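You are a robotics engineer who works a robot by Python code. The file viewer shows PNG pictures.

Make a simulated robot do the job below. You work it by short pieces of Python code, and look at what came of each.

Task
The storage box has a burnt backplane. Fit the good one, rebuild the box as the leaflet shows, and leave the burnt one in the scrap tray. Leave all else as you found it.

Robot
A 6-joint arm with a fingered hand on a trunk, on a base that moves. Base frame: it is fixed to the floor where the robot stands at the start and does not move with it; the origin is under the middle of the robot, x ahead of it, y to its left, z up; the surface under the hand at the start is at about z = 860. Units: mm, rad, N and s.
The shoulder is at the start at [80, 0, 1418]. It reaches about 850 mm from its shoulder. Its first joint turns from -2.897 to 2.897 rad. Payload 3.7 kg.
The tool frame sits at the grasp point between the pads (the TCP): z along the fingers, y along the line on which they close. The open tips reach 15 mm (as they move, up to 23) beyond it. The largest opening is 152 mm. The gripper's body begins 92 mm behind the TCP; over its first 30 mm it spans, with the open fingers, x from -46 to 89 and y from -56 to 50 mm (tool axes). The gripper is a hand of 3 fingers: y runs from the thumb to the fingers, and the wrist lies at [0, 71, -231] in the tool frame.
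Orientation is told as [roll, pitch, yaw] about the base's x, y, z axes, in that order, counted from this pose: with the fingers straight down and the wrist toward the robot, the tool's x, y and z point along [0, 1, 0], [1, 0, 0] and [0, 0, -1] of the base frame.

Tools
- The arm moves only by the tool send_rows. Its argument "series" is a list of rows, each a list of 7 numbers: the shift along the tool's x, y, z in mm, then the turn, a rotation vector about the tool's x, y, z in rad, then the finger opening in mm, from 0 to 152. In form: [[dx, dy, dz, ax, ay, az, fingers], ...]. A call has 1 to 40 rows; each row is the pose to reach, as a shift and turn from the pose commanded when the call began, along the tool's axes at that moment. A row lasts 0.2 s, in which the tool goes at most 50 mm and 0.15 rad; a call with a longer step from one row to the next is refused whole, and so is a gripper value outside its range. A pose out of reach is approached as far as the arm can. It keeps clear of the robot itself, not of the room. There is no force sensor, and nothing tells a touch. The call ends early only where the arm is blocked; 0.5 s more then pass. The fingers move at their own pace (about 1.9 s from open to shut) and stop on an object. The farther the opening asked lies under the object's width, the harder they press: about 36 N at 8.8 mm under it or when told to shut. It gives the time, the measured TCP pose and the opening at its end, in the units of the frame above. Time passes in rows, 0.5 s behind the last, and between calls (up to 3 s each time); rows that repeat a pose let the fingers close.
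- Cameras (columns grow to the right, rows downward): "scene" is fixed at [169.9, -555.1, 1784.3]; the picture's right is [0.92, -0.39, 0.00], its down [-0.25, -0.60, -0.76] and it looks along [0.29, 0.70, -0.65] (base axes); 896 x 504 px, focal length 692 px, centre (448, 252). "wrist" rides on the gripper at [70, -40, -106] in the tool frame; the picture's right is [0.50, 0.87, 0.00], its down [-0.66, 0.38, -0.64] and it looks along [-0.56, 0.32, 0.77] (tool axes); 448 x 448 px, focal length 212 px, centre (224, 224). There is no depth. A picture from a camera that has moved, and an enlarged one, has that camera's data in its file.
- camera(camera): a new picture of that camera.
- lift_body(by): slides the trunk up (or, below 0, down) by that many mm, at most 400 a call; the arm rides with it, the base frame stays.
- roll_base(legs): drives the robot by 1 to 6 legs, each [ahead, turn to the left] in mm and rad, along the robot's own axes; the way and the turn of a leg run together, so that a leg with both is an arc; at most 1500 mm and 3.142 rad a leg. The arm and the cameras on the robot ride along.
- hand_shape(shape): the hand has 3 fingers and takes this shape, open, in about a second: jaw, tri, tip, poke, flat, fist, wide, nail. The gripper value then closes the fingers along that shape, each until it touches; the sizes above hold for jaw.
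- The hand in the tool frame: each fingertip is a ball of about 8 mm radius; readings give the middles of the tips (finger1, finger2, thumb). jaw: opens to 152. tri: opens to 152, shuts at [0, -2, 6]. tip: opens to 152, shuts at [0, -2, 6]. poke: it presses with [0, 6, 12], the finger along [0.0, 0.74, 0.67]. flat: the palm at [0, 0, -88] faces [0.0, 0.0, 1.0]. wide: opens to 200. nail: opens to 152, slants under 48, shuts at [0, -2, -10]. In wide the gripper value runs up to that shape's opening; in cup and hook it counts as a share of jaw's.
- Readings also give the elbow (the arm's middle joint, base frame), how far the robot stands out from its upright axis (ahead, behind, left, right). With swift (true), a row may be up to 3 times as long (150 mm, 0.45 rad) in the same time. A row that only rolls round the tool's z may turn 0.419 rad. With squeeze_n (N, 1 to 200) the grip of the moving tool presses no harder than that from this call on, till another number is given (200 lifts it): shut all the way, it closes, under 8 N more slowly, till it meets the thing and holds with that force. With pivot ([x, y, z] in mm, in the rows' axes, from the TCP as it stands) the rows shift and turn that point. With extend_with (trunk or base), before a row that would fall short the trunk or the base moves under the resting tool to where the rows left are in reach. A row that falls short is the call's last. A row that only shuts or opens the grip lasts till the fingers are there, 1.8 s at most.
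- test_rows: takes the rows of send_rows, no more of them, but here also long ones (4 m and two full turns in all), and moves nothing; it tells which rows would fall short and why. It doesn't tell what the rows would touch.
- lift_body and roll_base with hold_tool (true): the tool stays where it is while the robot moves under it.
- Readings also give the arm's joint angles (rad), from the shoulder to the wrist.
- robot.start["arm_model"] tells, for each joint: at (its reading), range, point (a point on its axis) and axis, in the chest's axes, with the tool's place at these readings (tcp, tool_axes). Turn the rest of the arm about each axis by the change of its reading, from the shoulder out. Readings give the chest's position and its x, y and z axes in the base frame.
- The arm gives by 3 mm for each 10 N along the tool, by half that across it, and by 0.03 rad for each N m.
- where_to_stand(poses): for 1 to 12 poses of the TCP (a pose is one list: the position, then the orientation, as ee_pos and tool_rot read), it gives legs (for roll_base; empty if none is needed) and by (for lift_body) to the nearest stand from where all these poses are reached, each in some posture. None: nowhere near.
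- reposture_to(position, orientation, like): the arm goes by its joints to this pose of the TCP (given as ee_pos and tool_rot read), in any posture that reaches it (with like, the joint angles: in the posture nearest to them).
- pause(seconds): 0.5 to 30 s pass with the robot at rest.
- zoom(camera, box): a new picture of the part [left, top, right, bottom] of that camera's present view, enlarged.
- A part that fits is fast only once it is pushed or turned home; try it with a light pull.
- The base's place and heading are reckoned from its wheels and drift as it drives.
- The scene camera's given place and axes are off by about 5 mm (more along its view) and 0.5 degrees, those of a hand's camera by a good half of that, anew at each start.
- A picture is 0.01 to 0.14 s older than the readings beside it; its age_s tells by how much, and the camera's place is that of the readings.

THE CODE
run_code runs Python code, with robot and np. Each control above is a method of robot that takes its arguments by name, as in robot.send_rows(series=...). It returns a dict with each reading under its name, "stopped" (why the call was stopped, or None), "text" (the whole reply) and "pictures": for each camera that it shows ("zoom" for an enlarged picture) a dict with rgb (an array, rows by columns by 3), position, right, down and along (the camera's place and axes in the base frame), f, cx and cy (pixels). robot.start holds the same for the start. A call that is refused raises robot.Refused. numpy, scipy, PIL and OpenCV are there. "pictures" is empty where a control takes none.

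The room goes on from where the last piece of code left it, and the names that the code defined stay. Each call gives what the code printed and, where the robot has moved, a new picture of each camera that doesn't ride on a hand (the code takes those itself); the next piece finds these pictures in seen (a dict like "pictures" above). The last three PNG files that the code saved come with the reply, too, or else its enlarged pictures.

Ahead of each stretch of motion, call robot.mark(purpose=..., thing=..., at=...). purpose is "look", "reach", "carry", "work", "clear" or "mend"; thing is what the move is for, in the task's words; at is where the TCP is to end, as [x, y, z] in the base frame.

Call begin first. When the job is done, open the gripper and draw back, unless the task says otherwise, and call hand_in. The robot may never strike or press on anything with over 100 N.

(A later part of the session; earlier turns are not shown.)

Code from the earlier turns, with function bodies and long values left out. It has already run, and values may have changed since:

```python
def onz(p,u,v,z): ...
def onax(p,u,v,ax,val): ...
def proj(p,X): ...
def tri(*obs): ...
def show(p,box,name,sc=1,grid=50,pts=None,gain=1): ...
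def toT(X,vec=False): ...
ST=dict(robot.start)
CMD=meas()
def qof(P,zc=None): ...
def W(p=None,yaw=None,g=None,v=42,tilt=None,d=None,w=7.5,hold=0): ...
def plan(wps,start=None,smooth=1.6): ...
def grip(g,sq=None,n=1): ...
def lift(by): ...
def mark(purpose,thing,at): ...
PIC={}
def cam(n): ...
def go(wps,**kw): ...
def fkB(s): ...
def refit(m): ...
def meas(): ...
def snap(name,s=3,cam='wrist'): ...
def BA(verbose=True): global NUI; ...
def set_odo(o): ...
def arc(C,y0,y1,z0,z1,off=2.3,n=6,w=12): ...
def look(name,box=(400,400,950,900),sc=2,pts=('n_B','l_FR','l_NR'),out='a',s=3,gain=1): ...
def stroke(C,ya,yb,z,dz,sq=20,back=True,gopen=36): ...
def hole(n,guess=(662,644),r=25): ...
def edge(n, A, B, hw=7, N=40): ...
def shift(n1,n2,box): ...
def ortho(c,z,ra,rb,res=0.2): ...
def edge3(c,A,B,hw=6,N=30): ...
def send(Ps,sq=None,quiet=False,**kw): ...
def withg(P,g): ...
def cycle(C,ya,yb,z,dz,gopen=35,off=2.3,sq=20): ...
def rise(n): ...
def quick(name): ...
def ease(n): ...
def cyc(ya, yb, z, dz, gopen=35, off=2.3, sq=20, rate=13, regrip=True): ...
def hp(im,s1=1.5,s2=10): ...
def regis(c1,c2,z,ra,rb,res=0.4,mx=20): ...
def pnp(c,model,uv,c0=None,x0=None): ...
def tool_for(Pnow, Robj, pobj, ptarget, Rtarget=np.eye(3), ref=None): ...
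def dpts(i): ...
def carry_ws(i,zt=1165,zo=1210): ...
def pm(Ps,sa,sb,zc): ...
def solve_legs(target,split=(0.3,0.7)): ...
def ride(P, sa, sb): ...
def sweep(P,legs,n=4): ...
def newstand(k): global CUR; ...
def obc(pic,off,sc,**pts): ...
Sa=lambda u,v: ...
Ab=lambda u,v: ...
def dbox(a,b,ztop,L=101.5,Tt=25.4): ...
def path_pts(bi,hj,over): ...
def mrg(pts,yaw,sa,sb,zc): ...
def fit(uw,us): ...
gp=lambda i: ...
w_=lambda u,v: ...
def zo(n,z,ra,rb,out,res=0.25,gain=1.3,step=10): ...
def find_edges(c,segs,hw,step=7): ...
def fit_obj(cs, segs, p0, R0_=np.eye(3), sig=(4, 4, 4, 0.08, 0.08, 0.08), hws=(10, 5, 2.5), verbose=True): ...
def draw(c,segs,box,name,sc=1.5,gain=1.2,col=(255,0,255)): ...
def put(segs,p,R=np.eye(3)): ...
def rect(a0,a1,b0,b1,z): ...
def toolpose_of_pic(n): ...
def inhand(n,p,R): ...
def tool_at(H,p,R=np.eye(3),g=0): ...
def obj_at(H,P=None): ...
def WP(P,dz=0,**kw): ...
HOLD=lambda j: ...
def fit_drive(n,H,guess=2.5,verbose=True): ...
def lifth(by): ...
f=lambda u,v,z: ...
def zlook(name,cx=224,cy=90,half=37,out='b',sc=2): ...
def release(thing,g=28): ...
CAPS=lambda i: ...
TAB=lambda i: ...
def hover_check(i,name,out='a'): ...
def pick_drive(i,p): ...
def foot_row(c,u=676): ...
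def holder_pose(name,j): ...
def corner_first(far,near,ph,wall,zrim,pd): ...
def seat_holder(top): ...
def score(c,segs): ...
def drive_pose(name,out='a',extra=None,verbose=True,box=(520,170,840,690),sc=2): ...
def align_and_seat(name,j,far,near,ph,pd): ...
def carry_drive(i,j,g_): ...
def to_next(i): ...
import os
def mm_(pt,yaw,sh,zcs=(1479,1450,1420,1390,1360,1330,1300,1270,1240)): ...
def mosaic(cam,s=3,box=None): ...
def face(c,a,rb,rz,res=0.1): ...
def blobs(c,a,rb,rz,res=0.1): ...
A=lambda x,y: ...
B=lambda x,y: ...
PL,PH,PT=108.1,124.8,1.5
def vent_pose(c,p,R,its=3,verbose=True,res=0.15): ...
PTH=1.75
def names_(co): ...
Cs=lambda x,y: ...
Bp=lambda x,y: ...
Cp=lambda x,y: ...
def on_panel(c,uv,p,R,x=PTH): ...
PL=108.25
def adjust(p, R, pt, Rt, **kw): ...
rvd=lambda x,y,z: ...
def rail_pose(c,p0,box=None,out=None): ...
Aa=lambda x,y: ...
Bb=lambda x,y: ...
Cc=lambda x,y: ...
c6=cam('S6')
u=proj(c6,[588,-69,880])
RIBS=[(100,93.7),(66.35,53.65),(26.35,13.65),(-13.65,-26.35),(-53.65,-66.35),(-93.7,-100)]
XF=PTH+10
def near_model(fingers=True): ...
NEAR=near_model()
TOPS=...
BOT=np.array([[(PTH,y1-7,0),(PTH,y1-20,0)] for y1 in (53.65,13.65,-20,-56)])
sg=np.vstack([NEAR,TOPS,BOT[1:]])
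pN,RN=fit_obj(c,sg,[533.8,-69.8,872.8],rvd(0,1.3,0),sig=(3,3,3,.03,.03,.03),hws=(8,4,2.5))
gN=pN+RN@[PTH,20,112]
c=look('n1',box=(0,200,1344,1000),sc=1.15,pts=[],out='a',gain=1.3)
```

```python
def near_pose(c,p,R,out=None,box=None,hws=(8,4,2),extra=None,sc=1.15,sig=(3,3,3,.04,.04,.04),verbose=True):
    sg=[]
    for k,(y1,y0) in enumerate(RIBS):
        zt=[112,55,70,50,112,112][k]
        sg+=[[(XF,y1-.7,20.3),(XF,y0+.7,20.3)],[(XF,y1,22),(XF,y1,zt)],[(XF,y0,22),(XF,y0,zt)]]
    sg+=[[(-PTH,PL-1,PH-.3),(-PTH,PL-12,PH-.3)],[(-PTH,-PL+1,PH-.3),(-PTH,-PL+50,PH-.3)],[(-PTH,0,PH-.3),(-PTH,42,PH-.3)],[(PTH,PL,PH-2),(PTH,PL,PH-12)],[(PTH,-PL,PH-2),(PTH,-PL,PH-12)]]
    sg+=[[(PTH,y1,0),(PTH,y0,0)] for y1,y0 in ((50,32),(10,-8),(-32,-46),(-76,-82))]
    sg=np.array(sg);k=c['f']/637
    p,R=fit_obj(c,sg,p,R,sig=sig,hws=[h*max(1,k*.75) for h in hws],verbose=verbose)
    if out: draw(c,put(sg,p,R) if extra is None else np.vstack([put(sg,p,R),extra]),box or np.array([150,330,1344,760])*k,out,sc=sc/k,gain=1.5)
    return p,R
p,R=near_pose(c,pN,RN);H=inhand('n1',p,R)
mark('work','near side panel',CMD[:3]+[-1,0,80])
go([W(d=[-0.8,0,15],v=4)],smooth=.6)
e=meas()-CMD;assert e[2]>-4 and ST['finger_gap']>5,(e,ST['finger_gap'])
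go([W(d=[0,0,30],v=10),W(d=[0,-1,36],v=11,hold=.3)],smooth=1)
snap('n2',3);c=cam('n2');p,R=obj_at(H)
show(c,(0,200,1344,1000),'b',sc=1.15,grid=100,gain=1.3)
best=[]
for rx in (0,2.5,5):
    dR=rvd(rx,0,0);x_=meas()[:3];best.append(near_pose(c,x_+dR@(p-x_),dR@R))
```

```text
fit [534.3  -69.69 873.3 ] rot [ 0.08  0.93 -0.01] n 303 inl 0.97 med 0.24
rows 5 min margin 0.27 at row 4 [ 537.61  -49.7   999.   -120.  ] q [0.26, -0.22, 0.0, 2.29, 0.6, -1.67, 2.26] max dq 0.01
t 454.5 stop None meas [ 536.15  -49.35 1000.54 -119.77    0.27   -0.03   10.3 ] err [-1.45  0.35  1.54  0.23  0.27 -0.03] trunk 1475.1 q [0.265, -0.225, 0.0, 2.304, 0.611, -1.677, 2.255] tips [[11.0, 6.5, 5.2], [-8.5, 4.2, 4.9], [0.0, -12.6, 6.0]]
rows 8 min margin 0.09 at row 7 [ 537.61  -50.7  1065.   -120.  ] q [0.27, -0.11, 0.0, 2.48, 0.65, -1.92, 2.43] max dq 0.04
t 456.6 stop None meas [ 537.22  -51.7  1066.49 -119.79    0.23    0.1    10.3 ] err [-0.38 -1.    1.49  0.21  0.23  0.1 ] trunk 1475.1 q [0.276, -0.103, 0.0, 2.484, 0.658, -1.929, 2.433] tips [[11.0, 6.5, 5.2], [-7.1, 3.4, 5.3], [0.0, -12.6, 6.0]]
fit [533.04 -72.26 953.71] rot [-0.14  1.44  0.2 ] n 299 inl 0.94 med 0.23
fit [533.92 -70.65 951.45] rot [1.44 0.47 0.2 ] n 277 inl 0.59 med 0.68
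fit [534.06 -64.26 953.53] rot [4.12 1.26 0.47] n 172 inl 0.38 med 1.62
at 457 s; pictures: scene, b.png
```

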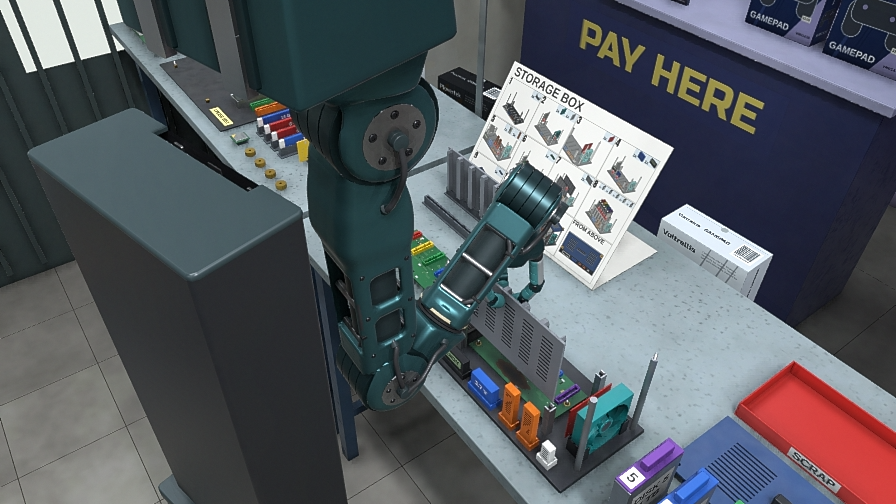

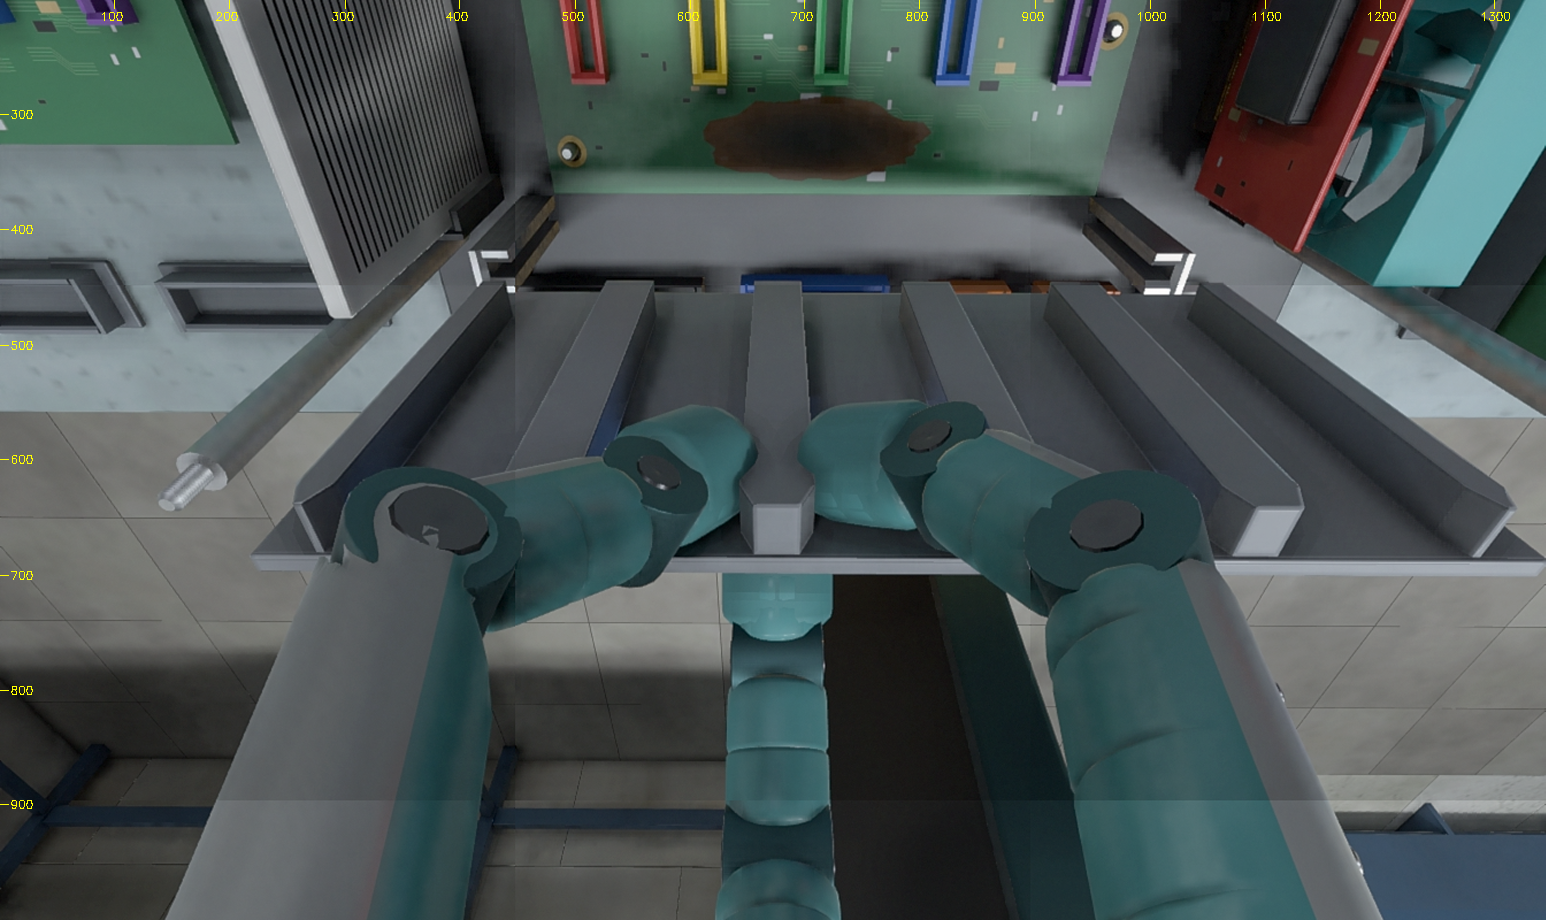

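```python
p,R=best[0];H=inhand('n2',p,R)
P=tool_at(H,[728.9,310.5,973],rvd(-1.0,0.3,0),0);print(P)
mark('carry','near side panel',[P[0],P[1],978])
ws=[W([620,-53,1068],v=26),W([705,-50,1078],v=30),W([726,40,1085],v=34),W(P[:3]+[0,-25,0],yaw=P[3],tilt=P[4:6],v=36),WP(P,v=12,hold=.4)]
Ps=plan(ws,smooth=2);assert Ps[Ps[:,0]<672][:,1].max()<-46
go(ws,smooth=2)
lift(-80)
snap('n3',6);c=cam('n3')
p,R=near_pose(c,*obj_at(H),out='b');H=inhand('n3',p,R)
r1,Rr=rail_pose(c,[728.9,310.5,884.5],(650,700,2250,1100),'a')
print('corners',[(Rr.T@(p+R@[0,y,0]-r1)).round(2) for y in (-PL,PL)])
```

```text
[ 730.97  332.86 1085.43 -119.96   -0.65   -1.04    0.  ]
rows 21 min margin 0.09 at row 0 [ 544.36  -50.89 1065.25 -120.  ] q [0.27, -0.09, 0.0, 2.46, 0.65, -1.92, 2.43] max dq 0.14
t 461.3 stop None meas [ 730.71  333.24 1086.8  -119.77   -0.42   -1.08   10.6 ] err [-0.26  0.38  1.37  0.19  0.23 -0.03] trunk 1475.1 q [-0.531, 0.876, 0.0, 0.958, 0.183, -1.155, 2.834] tips [[11.0, 6.5, 5.2], [-7.1, 3.4, 5.3], [0.2, -13.3, 4.5]]
t 462.8 stop None meas [ 730.48  333.7  1007.08 -119.78   -0.48   -1.02   10.7 ] err [-0.49  0.84  1.65  0.19  0.17  0.02] trunk 1395.1 q [-0.531, 0.876, 0.0, 0.955, 0.183, -1.154, 2.834] tips [[11.0, 6.5, 5.2], [-7.1, 3.4, 5.3], [0.2, -13.3, 4.5]]
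fit [729.15 312.11 894.51] rot [-0.49  0.13  0.32] n 405 inl 0.85 med 0.24
fit [728.85 310.98 884.5 ] rot [0.   0.   0.03] n 56 inl 0.98 med 0.24
corners [array([   0.84, -107.11,   10.93]), array([ -0.24, 109.38,   9.09])]
at 463 s; pictures: scene, b.png, a.png
```

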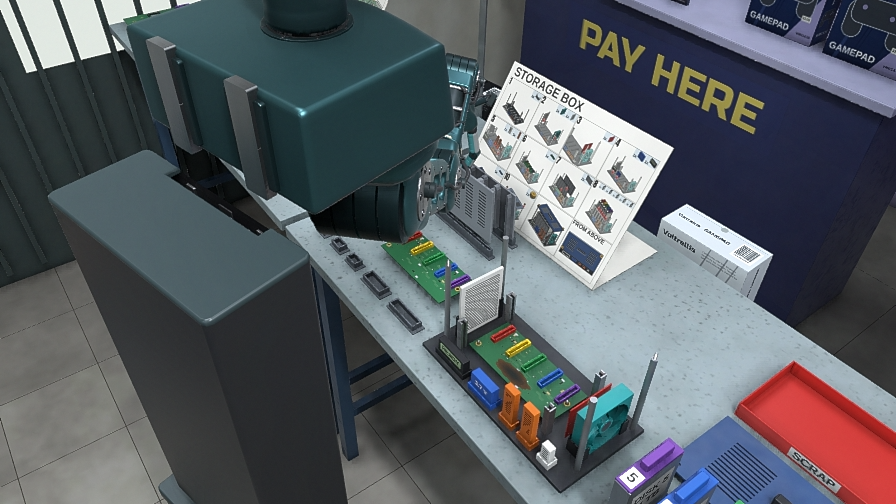

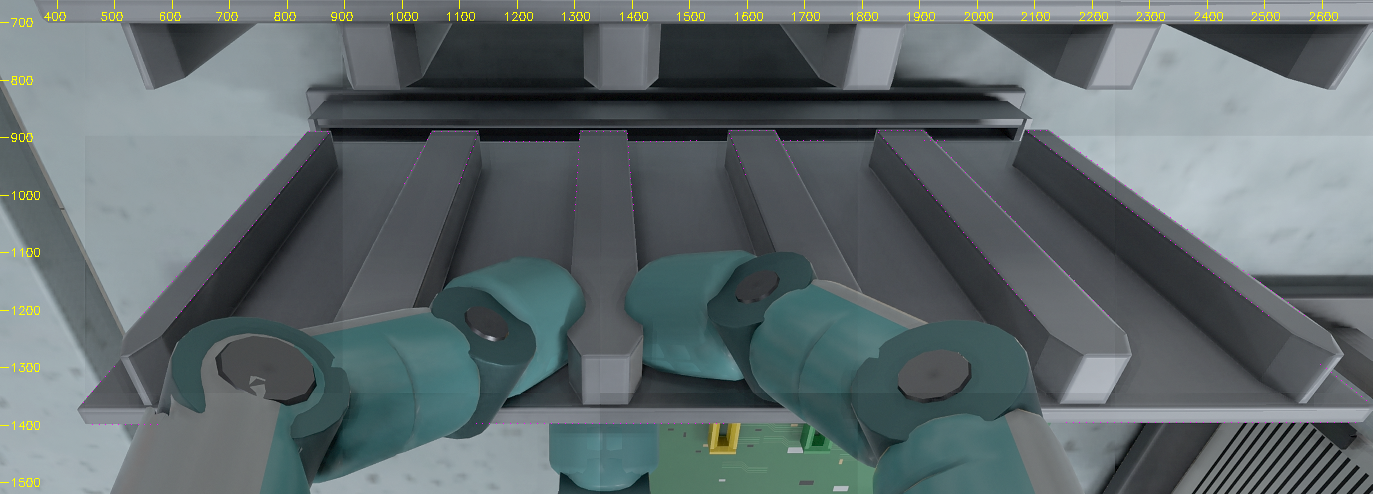

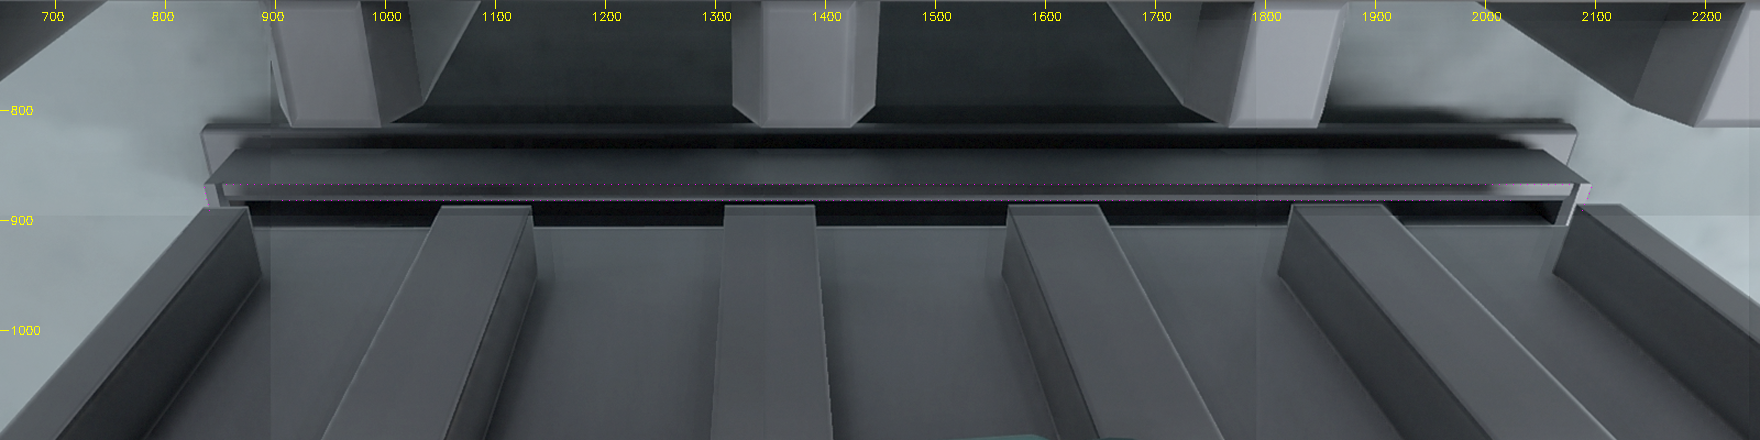

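```python
P=adjust(p,R,r1+[0,-0.4,4.3],Rr@rvd(-0.9,0.1,0))
go([WP(P,v=3,w=1,hold=.3)],smooth=1)
snap('n4',6,);c=cam('n4')
p,R=near_pose(c,*obj_at(H));H=inhand('n4',p,R)
r1,Rr=rail_pose(c,r1,(650,700,2250,1100),'b')
cs=np.array([Rr.T@(p+R@[0,y,0]-r1) for y in (-PL,PL)]);print('corners',cs)
if np.abs(cs[:,0]).max()<0.9 and abs(cs[:,1].mean())<1.1:
    da=-cs[:,0].mean();db=-cs[:,1].mean()
    P1=adjust(p,R,p+[da*.6,db*.5,-cs[:,2].min()-2],R);P2=adjust(p,R,p+[da*.6,db,-cs[:,2].max()-4.5],Rr@rvd(-0.5,0.1,0))
    go([WP(P1,v=2.5),WP(P2,v=2.5,hold=.2)],smooth=.8)
    snap('n5',3);c=cam('n5');p,R=near_pose(c,*obj_at(H),out='a');print(p-r1)
```

```text
rows 4 min margin 0.16 at row 3 [ 730.72  332.12  999.57 -120.24] q [-0.53, 0.87, 0.0, 0.94, 0.17, -1.14, 2.84] max dq 0.01
t 464.1 stop None meas [ 730.73  332.14 1001.19 -120.28   -1.18   -1.03   10.7 ] err [ 0.01  0.02  1.62 -0.04 -0.11  0.04] trunk 1395.1 q [-0.534, 0.876, 0.0, 0.935, 0.168, -1.14, 2.843] tips [[11.0, 6.5, 5.2], [-7.1, 3.4, 5.3], [0.2, -13.3, 4.5]]
fit [729.15 309.16 888.84] rot [-1.3   0.07 -0.23] n 408 inl 0.87 med 0.21
fit [729.62 311.12 884.5 ] rot [0. 0. 0.] n 51 inl 0.86 med 0.14
corners [[  -0.9  -110.18    6.81]
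 [  -0.02  106.26    1.88]]
at 464 s; pictures: scene, b.png
```

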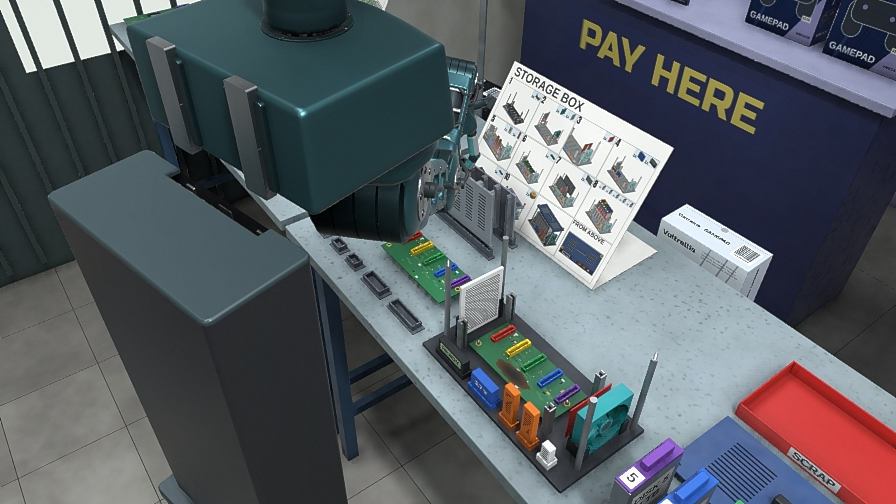

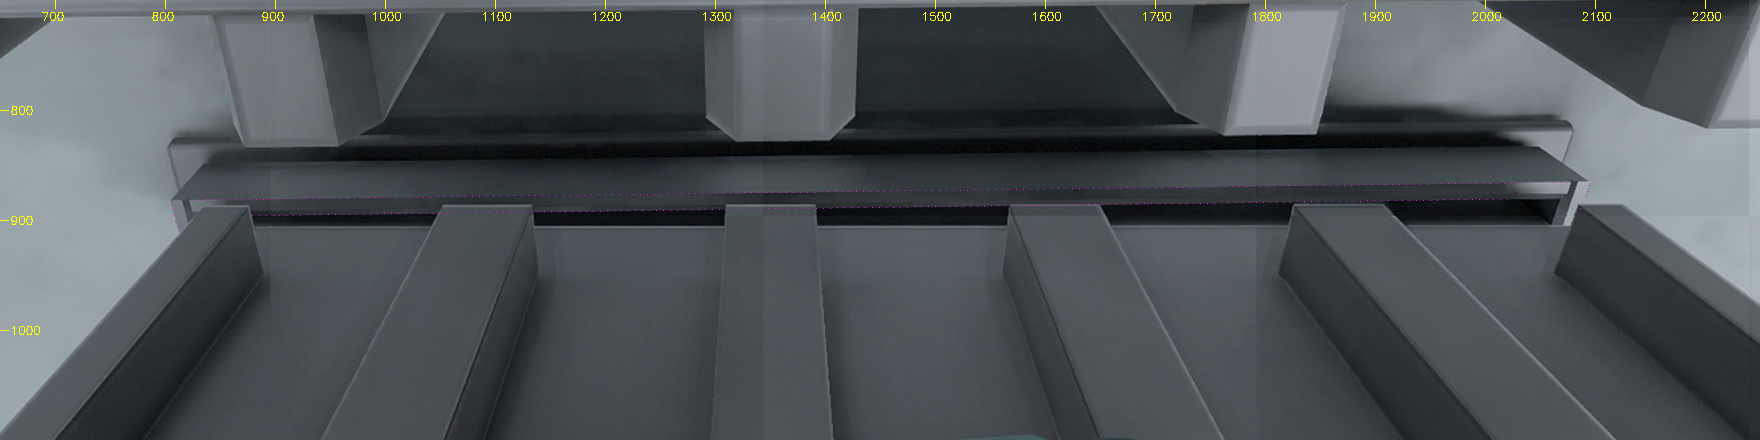

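```python
P1=adjust(p,R,p+[0.2,0.3,-4.1],R);P2=adjust(p,R,p+[0.3,2.2,-4.9],R);P3=adjust(p,R,p+[0.4,2.0,-11.5],Rr@rvd(-0.7,0.1,-0.08))
go([WP(P1,v=2.6),WP(P2,v=2),WP(P3,v=3,hold=.2)],smooth=.8)
snap('n5',3);c=cam('n5');p,R=near_pose(c,*obj_at(H),out='a');print(p-r1)
H5=inhand('n5',p,R);assert np.abs(H5[0]-H[0]).max()<2 and p[2]<879
P=adjust(p,R,[r1[0]-.2,r1[1],864.4],Rr@rvd(0,0.3,0));print(P,qof(P))
go([WP(P,v=4,hold=.2)],smooth=.8)
snap('n6',3);c=cam('n6');p,R=near_pose(c,*obj_at(H5),out='b');print(p-r1)
RAIL1=np.array([729.2,310.8,884.5])
```

```text
rows 6 min margin 0.16 at row 0 [ 730.8   332.23  998.08 -120.24] q [-0.53, 0.87, 0.0, 0.93, 0.17, -1.13, 2.84] max dq 0.01
t 465.8 stop None meas [ 730.26  333.25  989.07 -120.25   -0.75   -1.22   10.7 ] err [-0.86  0.3   0.76 -0.16 -0.29 -0.18] trunk 1395.1 q [-0.534, 0.864, 0.0, 0.911, 0.175, -1.098, 2.834] tips [[11.0, 6.5, 5.2], [-7.1, 3.4, 5.3], [0.2, -13.3, 4.5]]
fit [729.09 310.88 876.49] rot [-0.85 -0.12 -0.11] n 299 inl 0.90 med 0.26
[-0.53 -0.24 -8.01]
[ 732.24  331.53  976.51 -120.      0.39   -0.61    0.  ] (array([-0.52,  0.86,  0.  ,  0.88,  0.21, -1.06,  2.81]), np.float64(0.19438807035284444))
rows 4 min margin 0.18 at row 0 [ 731.35  332.67  985.95 -120.08] q [-0.53, 0.86, 0.0, 0.9, 0.19, -1.09, 2.82] max dq 0.01
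t 467.1 stop None meas [ 732.52  332.56  977.29 -120.25    0.32   -0.85   10.7 ] err [ 0.29  1.03  0.78 -0.26 -0.07 -0.23] trunk 1395.1 q [-0.522, 0.859, 0.0, 0.876, 0.204, -1.052, 2.815] tips [[11.0, 6.5, 5.2], [-7.7, 4.4, 4.7], [0.2, -13.3, 4.5]]
fit [729.64 311.99 864.75] rot [ 0.01  0.66 -0.02] n 270 inl 0.87 med 0.25
[  0.02   0.87 -19.75]
at 467 s; pictures: scene, a.png, b.png
```

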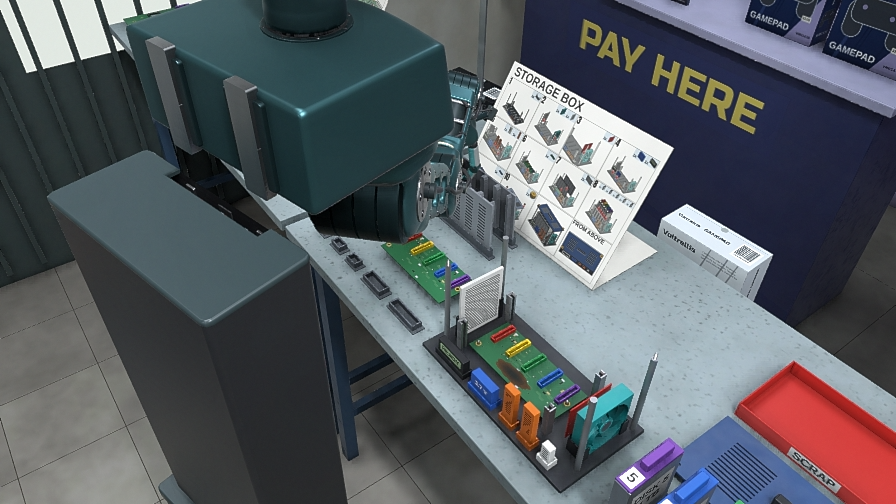

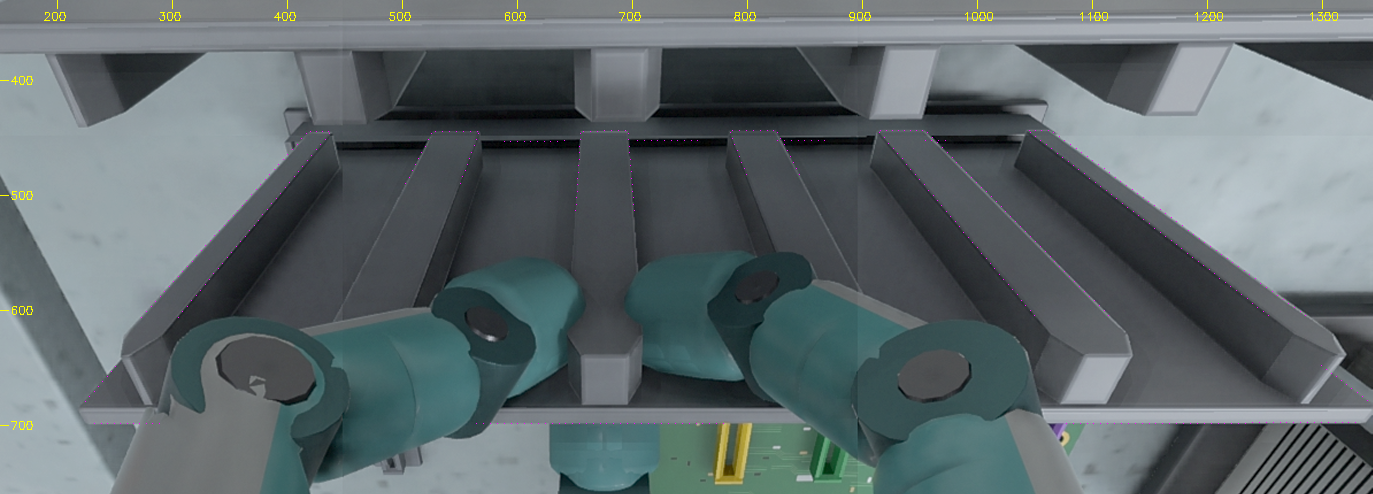

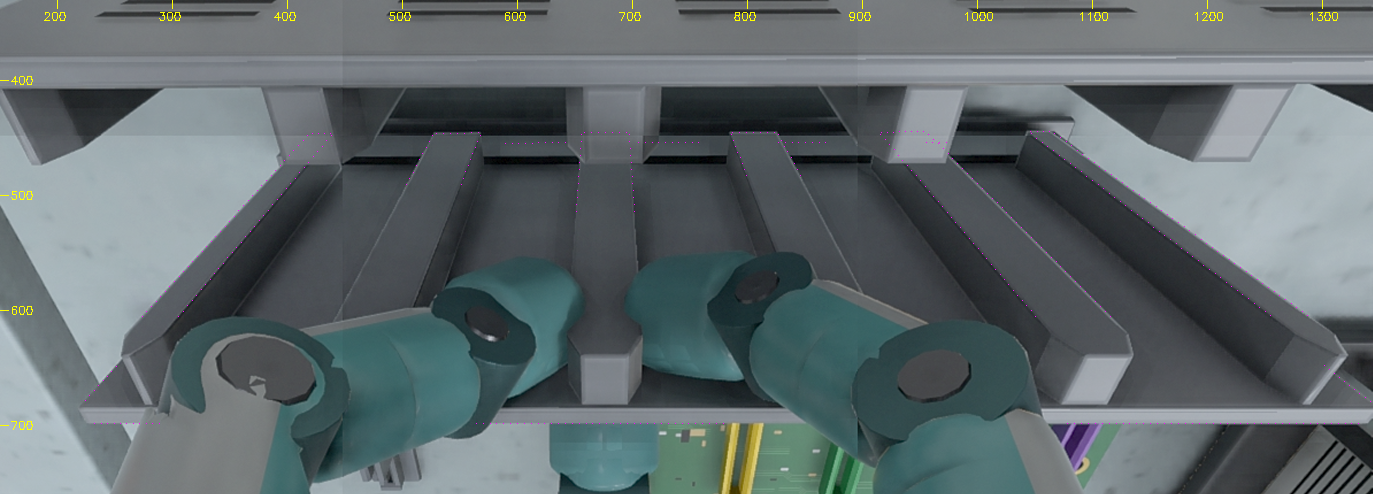

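```python
snap('S7',6,'scene');c7=cam('S7')
show(c7,(2600,1780,3300,2380),'a',sc=2.2,grid=50,gain=1.5)
show(c7,(2950,2080,3650,2680),'b',sc=2.2,grid=50,gain=1.5)
cc=cam('n2');show(cc,(330,80,1150,480),'c',sc=2,grid=50,gain=1.5)
```

```text
at 467 s; pictures: a.png, b.png, c.png
```

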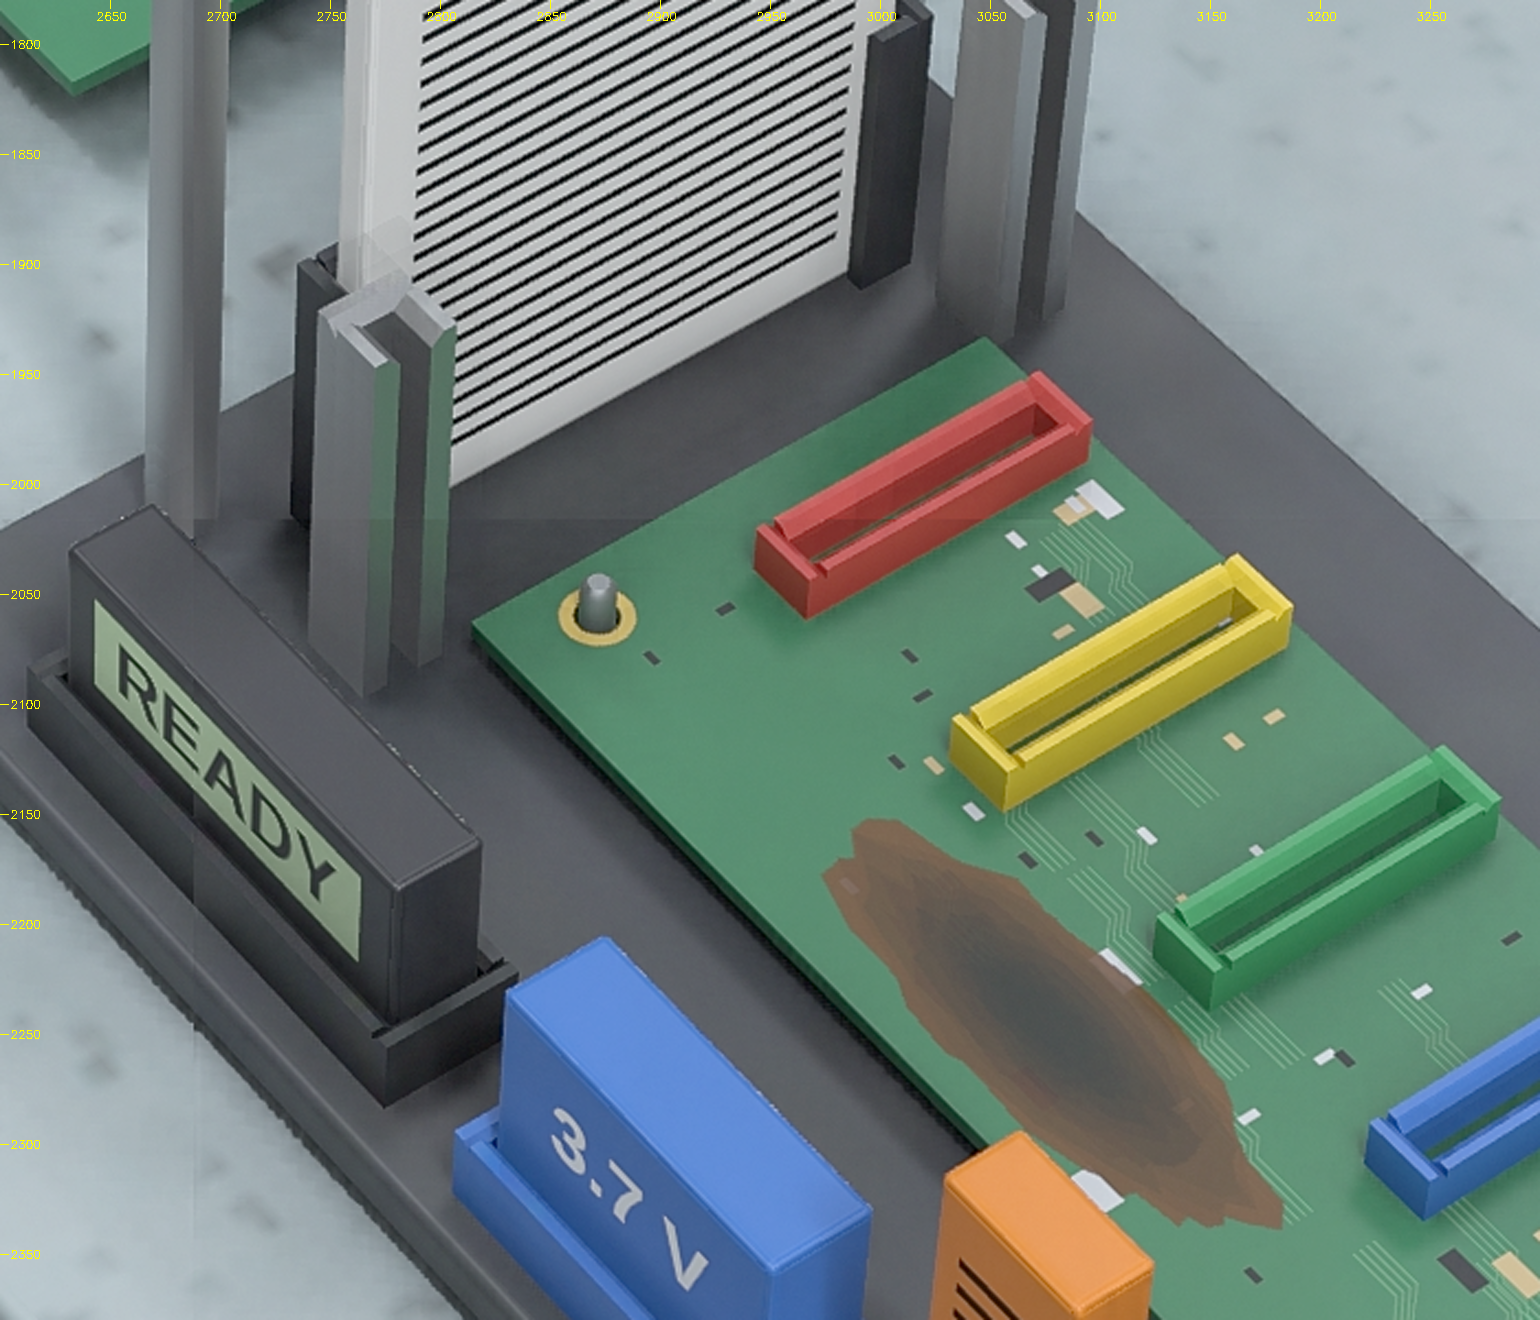

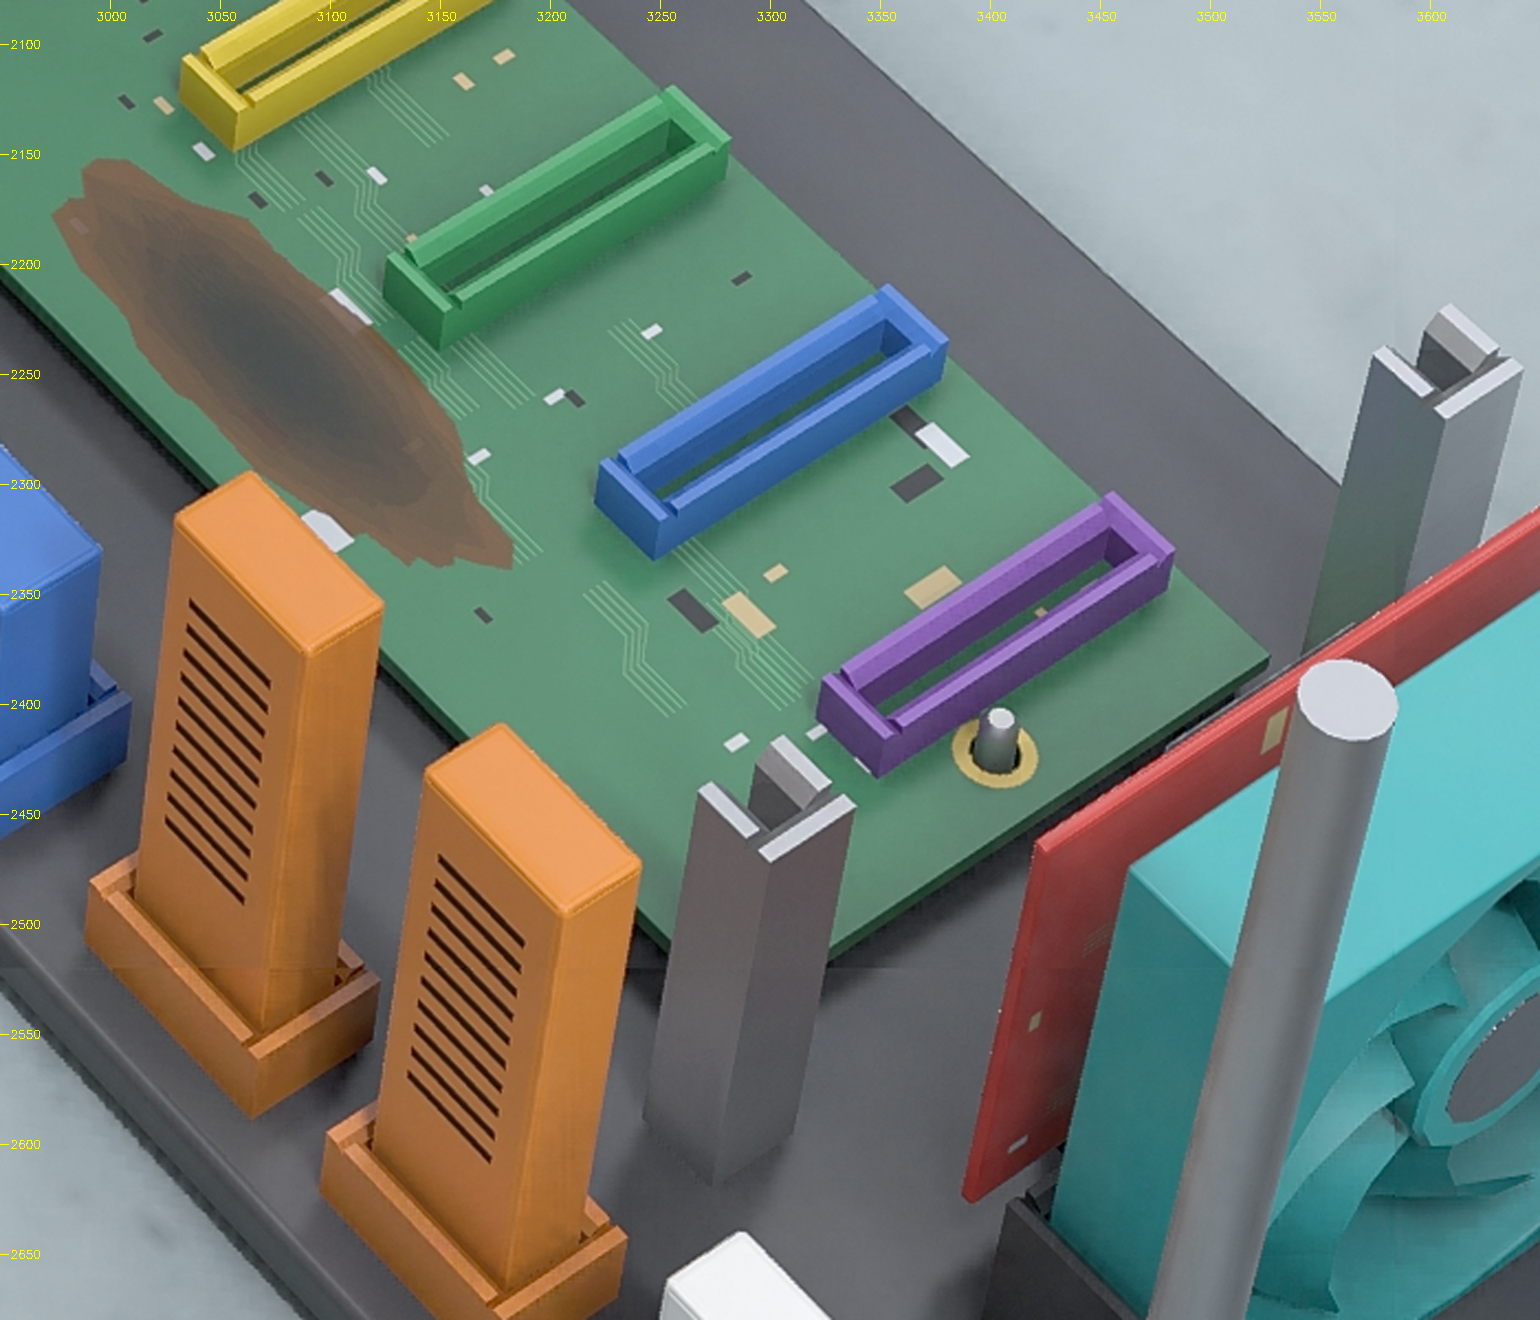

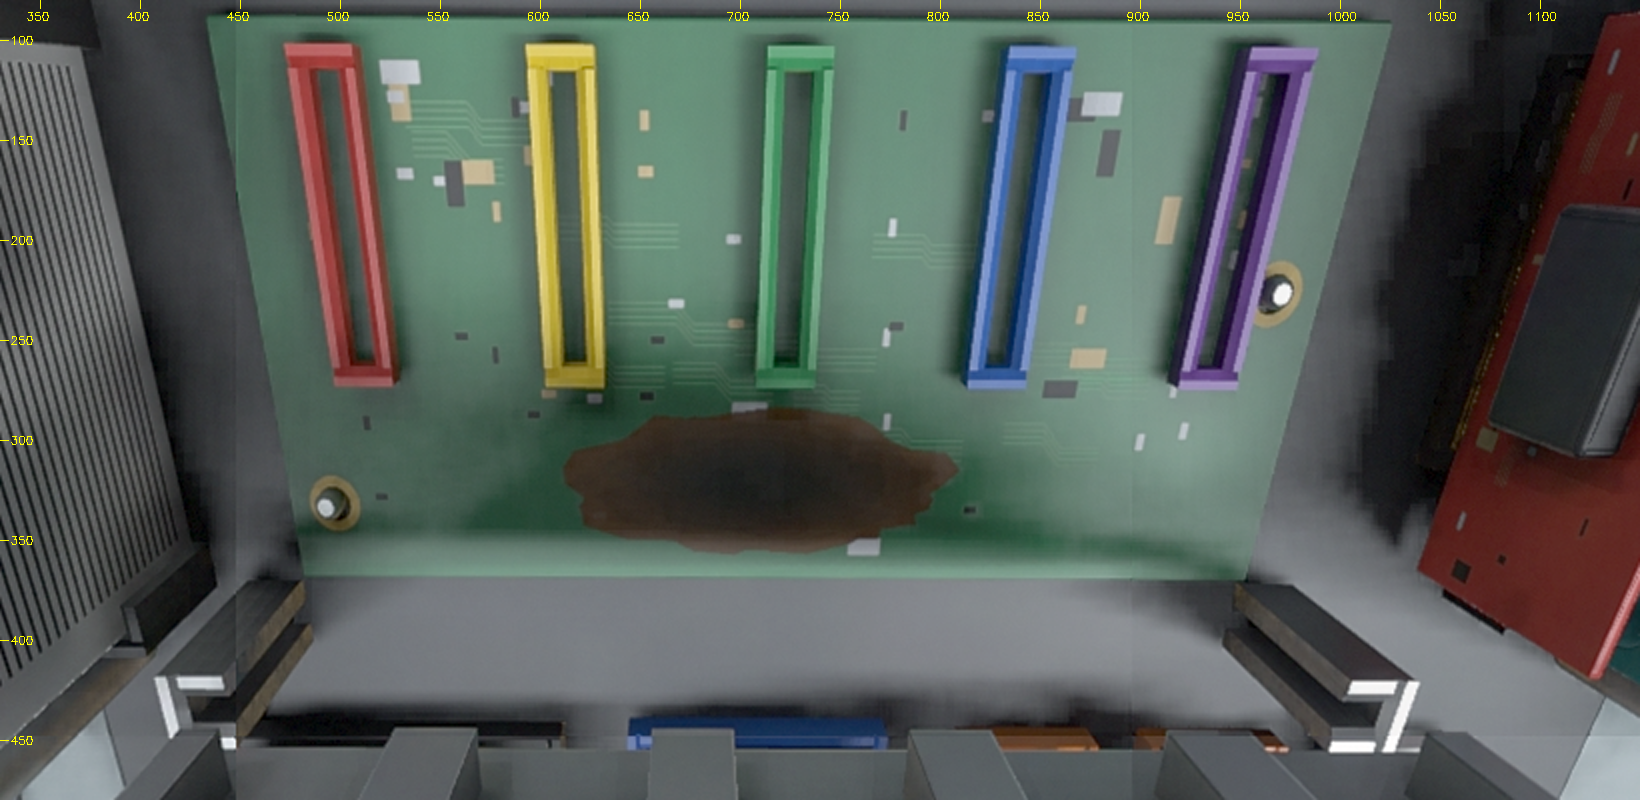

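```python
Sa_=lambda x,y:(2600+x/2.2,1780+y/2.2);Sb_=lambda x,y:(2950+x/2.2,2080+y/2.2);Nc=lambda x,y:(330+x/2,80+y/2)
cz=cam('n0z')
items={'NL':[(c7,*Sa_(472,623)),(cc,*Nc(303,576)),(cz,*Cc(196,929))],'FL':[(c7,*Sa_(986,337)),(cc,*Nc(208,17)),(cz,*Cc(56,224))],'FR':[(c7,*Sb_(1270,657)),(cc,*Nc(1391,21)),(cz,*Cc(1609,231))],
'ringL':[(c7,*Sa_(597,616)),(cc,*Nc(335,502)),(cz,*Cc(233,840))],'ringR':[(c7,*Sb_(995,753)),(cc,*Nc(1275,294)),(cz,*Cc(1443,577))],
'pinL':[(c7,*Sa_(599,582)),(cc,*Nc(325.5,507)),(cz,*Cc(220,847))],'pinR':[(c7,*Sb_(1001,718)),(cc,*Nc(1282,294)),(cz,*Cc(1456,580))],
'foot1':[(c7,*Sa_(443,656)),(cc,*Nc(304,581))],'foot2':[(c7,*Sa_(419,668)),(cc,*Nc(305,598))],'foot3':[(c7,*Sa_(389,687)),(cc,*Nc(309,622))],
'chL':[(c7,*Sa_(456,322)),(cc,*Nc(224,677))],'chR1':[(c7,*Sb_(781,736)),(cc,*Nc(1349,682))],'chR2':[(c7,*Sb_(856,806)),(cc,*Nc(1419,682))],
'redNL':[(c7,*Sa_(757,527)),(cc,*Nc(335,386))],'purFR':[(c7,*Sb_(1175,548)),(cc,*Nc(1318,48))]}
TR={}
for k,v in items.items():
    X,e=tri(*v);TR[k]=X;print(k,X,e.round(1))
X=TR['NL'];print('thick',onax(c7,*Sa_(472,637),0,X[0])-onax(c7,*Sa_(472,623),0,X[0]))
zb=TR['foot1'][2]
print('battery socket foot',onz(cc,*Nc(630,718),zb),onz(cc,*Nc(886,718),zb),'scene foot NL',onz(c7,*Sa_(454,1195),zb),'FR foot',onz(c7,*Sb_(127,758),zb))
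for z in (910,915,920): print(z,'battery top',[onz(c7,*Sa_(*uv),z)[:2].round(1).tolist() for uv in ((508,990),(605,937),(872,1212),(772,1268))])
for z in (940,945,950): print(z,'orange top',[onz(c7,*Sb_(*uv),z)[:2].round(1).tolist() for uv in ((175,518),(250,471),(384,605),(308,655))])
print('orange socket foot',onz(c7,*Sb_(86,944),zb),onz(c7,*Sb_(254,1118),zb),onz(c7,*Sb_(374,1040),zb))
c0=cam('S0');u=proj(c0,toT([461.4,382.6,1090]));print(u,PIC['S0']['rgb'].shape)
show(c0,(u[0]-300,u[1]-300,u[0]+300,u[1]+200),'a',sc=2.6,grid=100,gain=1.4)
for f_ in ('b.png','c.png'):
    if os.path.exists(f_): os.remove(f_)
```

```text
NL [543.85  29.9  881.1 ] [0.4 0.6 0.3]
FL [631.1   29.55 881.27] [0.6 0.5 0.4]
FR [ 631.2  -169.52  879.28] [0.1 0.3 0.2]
ringL [557.8   20.98 881.22] [0.2 0.3 0.3]
ringR [ 593.54 -160.71  880.29] [0.  0.4 0.4]
pinL [558.21  21.55 887.1 ] [0.3 0.4 0.3]
pinR [ 594.   -160.02  886.06] [0.1 0.3 0.2]
foot1 [540.82  31.68 874.93] [0.3 0.3]
foot2 [537.24  32.21 874.51] [0.4 0.4]
foot3 [532.21  32.23 874.23] [0.5 0.5]
chL [541.    31.79 937.75] [0.1 0.1]
chR1 [ 540.74 -170.57  935.93] [0.2 0.2]
chR2 [ 540.85 -182.86  936.31] [0.1 0.1]
redNL [579.2   15.13 889.91] [0.4 0.4]
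purFR [ 627.5  -155.03  888.16] [0.3 0.3]
thick [ 0.   -0.14 -2.61]
battery socket foot [511.34 -38.02 874.93] [511.65 -97.28 874.93] scene foot NL [488.31 -38.94 874.93] FR foot [511.16 -96.93 874.93]
910 battery top [[494.9, -39.3], [509.6, -39.7], [509.3, -91.0], [494.5, -90.4]]
915 battery top [[492.3, -42.4], [506.9, -42.8], [506.6, -93.8], [491.9, -93.2]]
920 battery top [[489.6, -45.5], [504.1, -45.9], [503.9, -96.6], [489.2, -96.0]]
940 orange top [[502.8, -109.1], [514.2, -109.0], [514.2, -132.6], [502.6, -132.8]]
945 orange top [[500.0, -111.9], [511.4, -111.8], [511.3, -135.2], [499.8, -135.5]]
950 orange top [[497.2, -114.7], [508.5, -114.6], [508.5, -137.9], [497.0, -138.1]]
orange socket foot [ 489.98 -114.74  874.93] [ 490.36 -144.99  874.93] [ 508.81 -145.07  874.93]
[1560.52  723.  ] (2016, 3584, 3)
at 467 s; pictures: a.png
```

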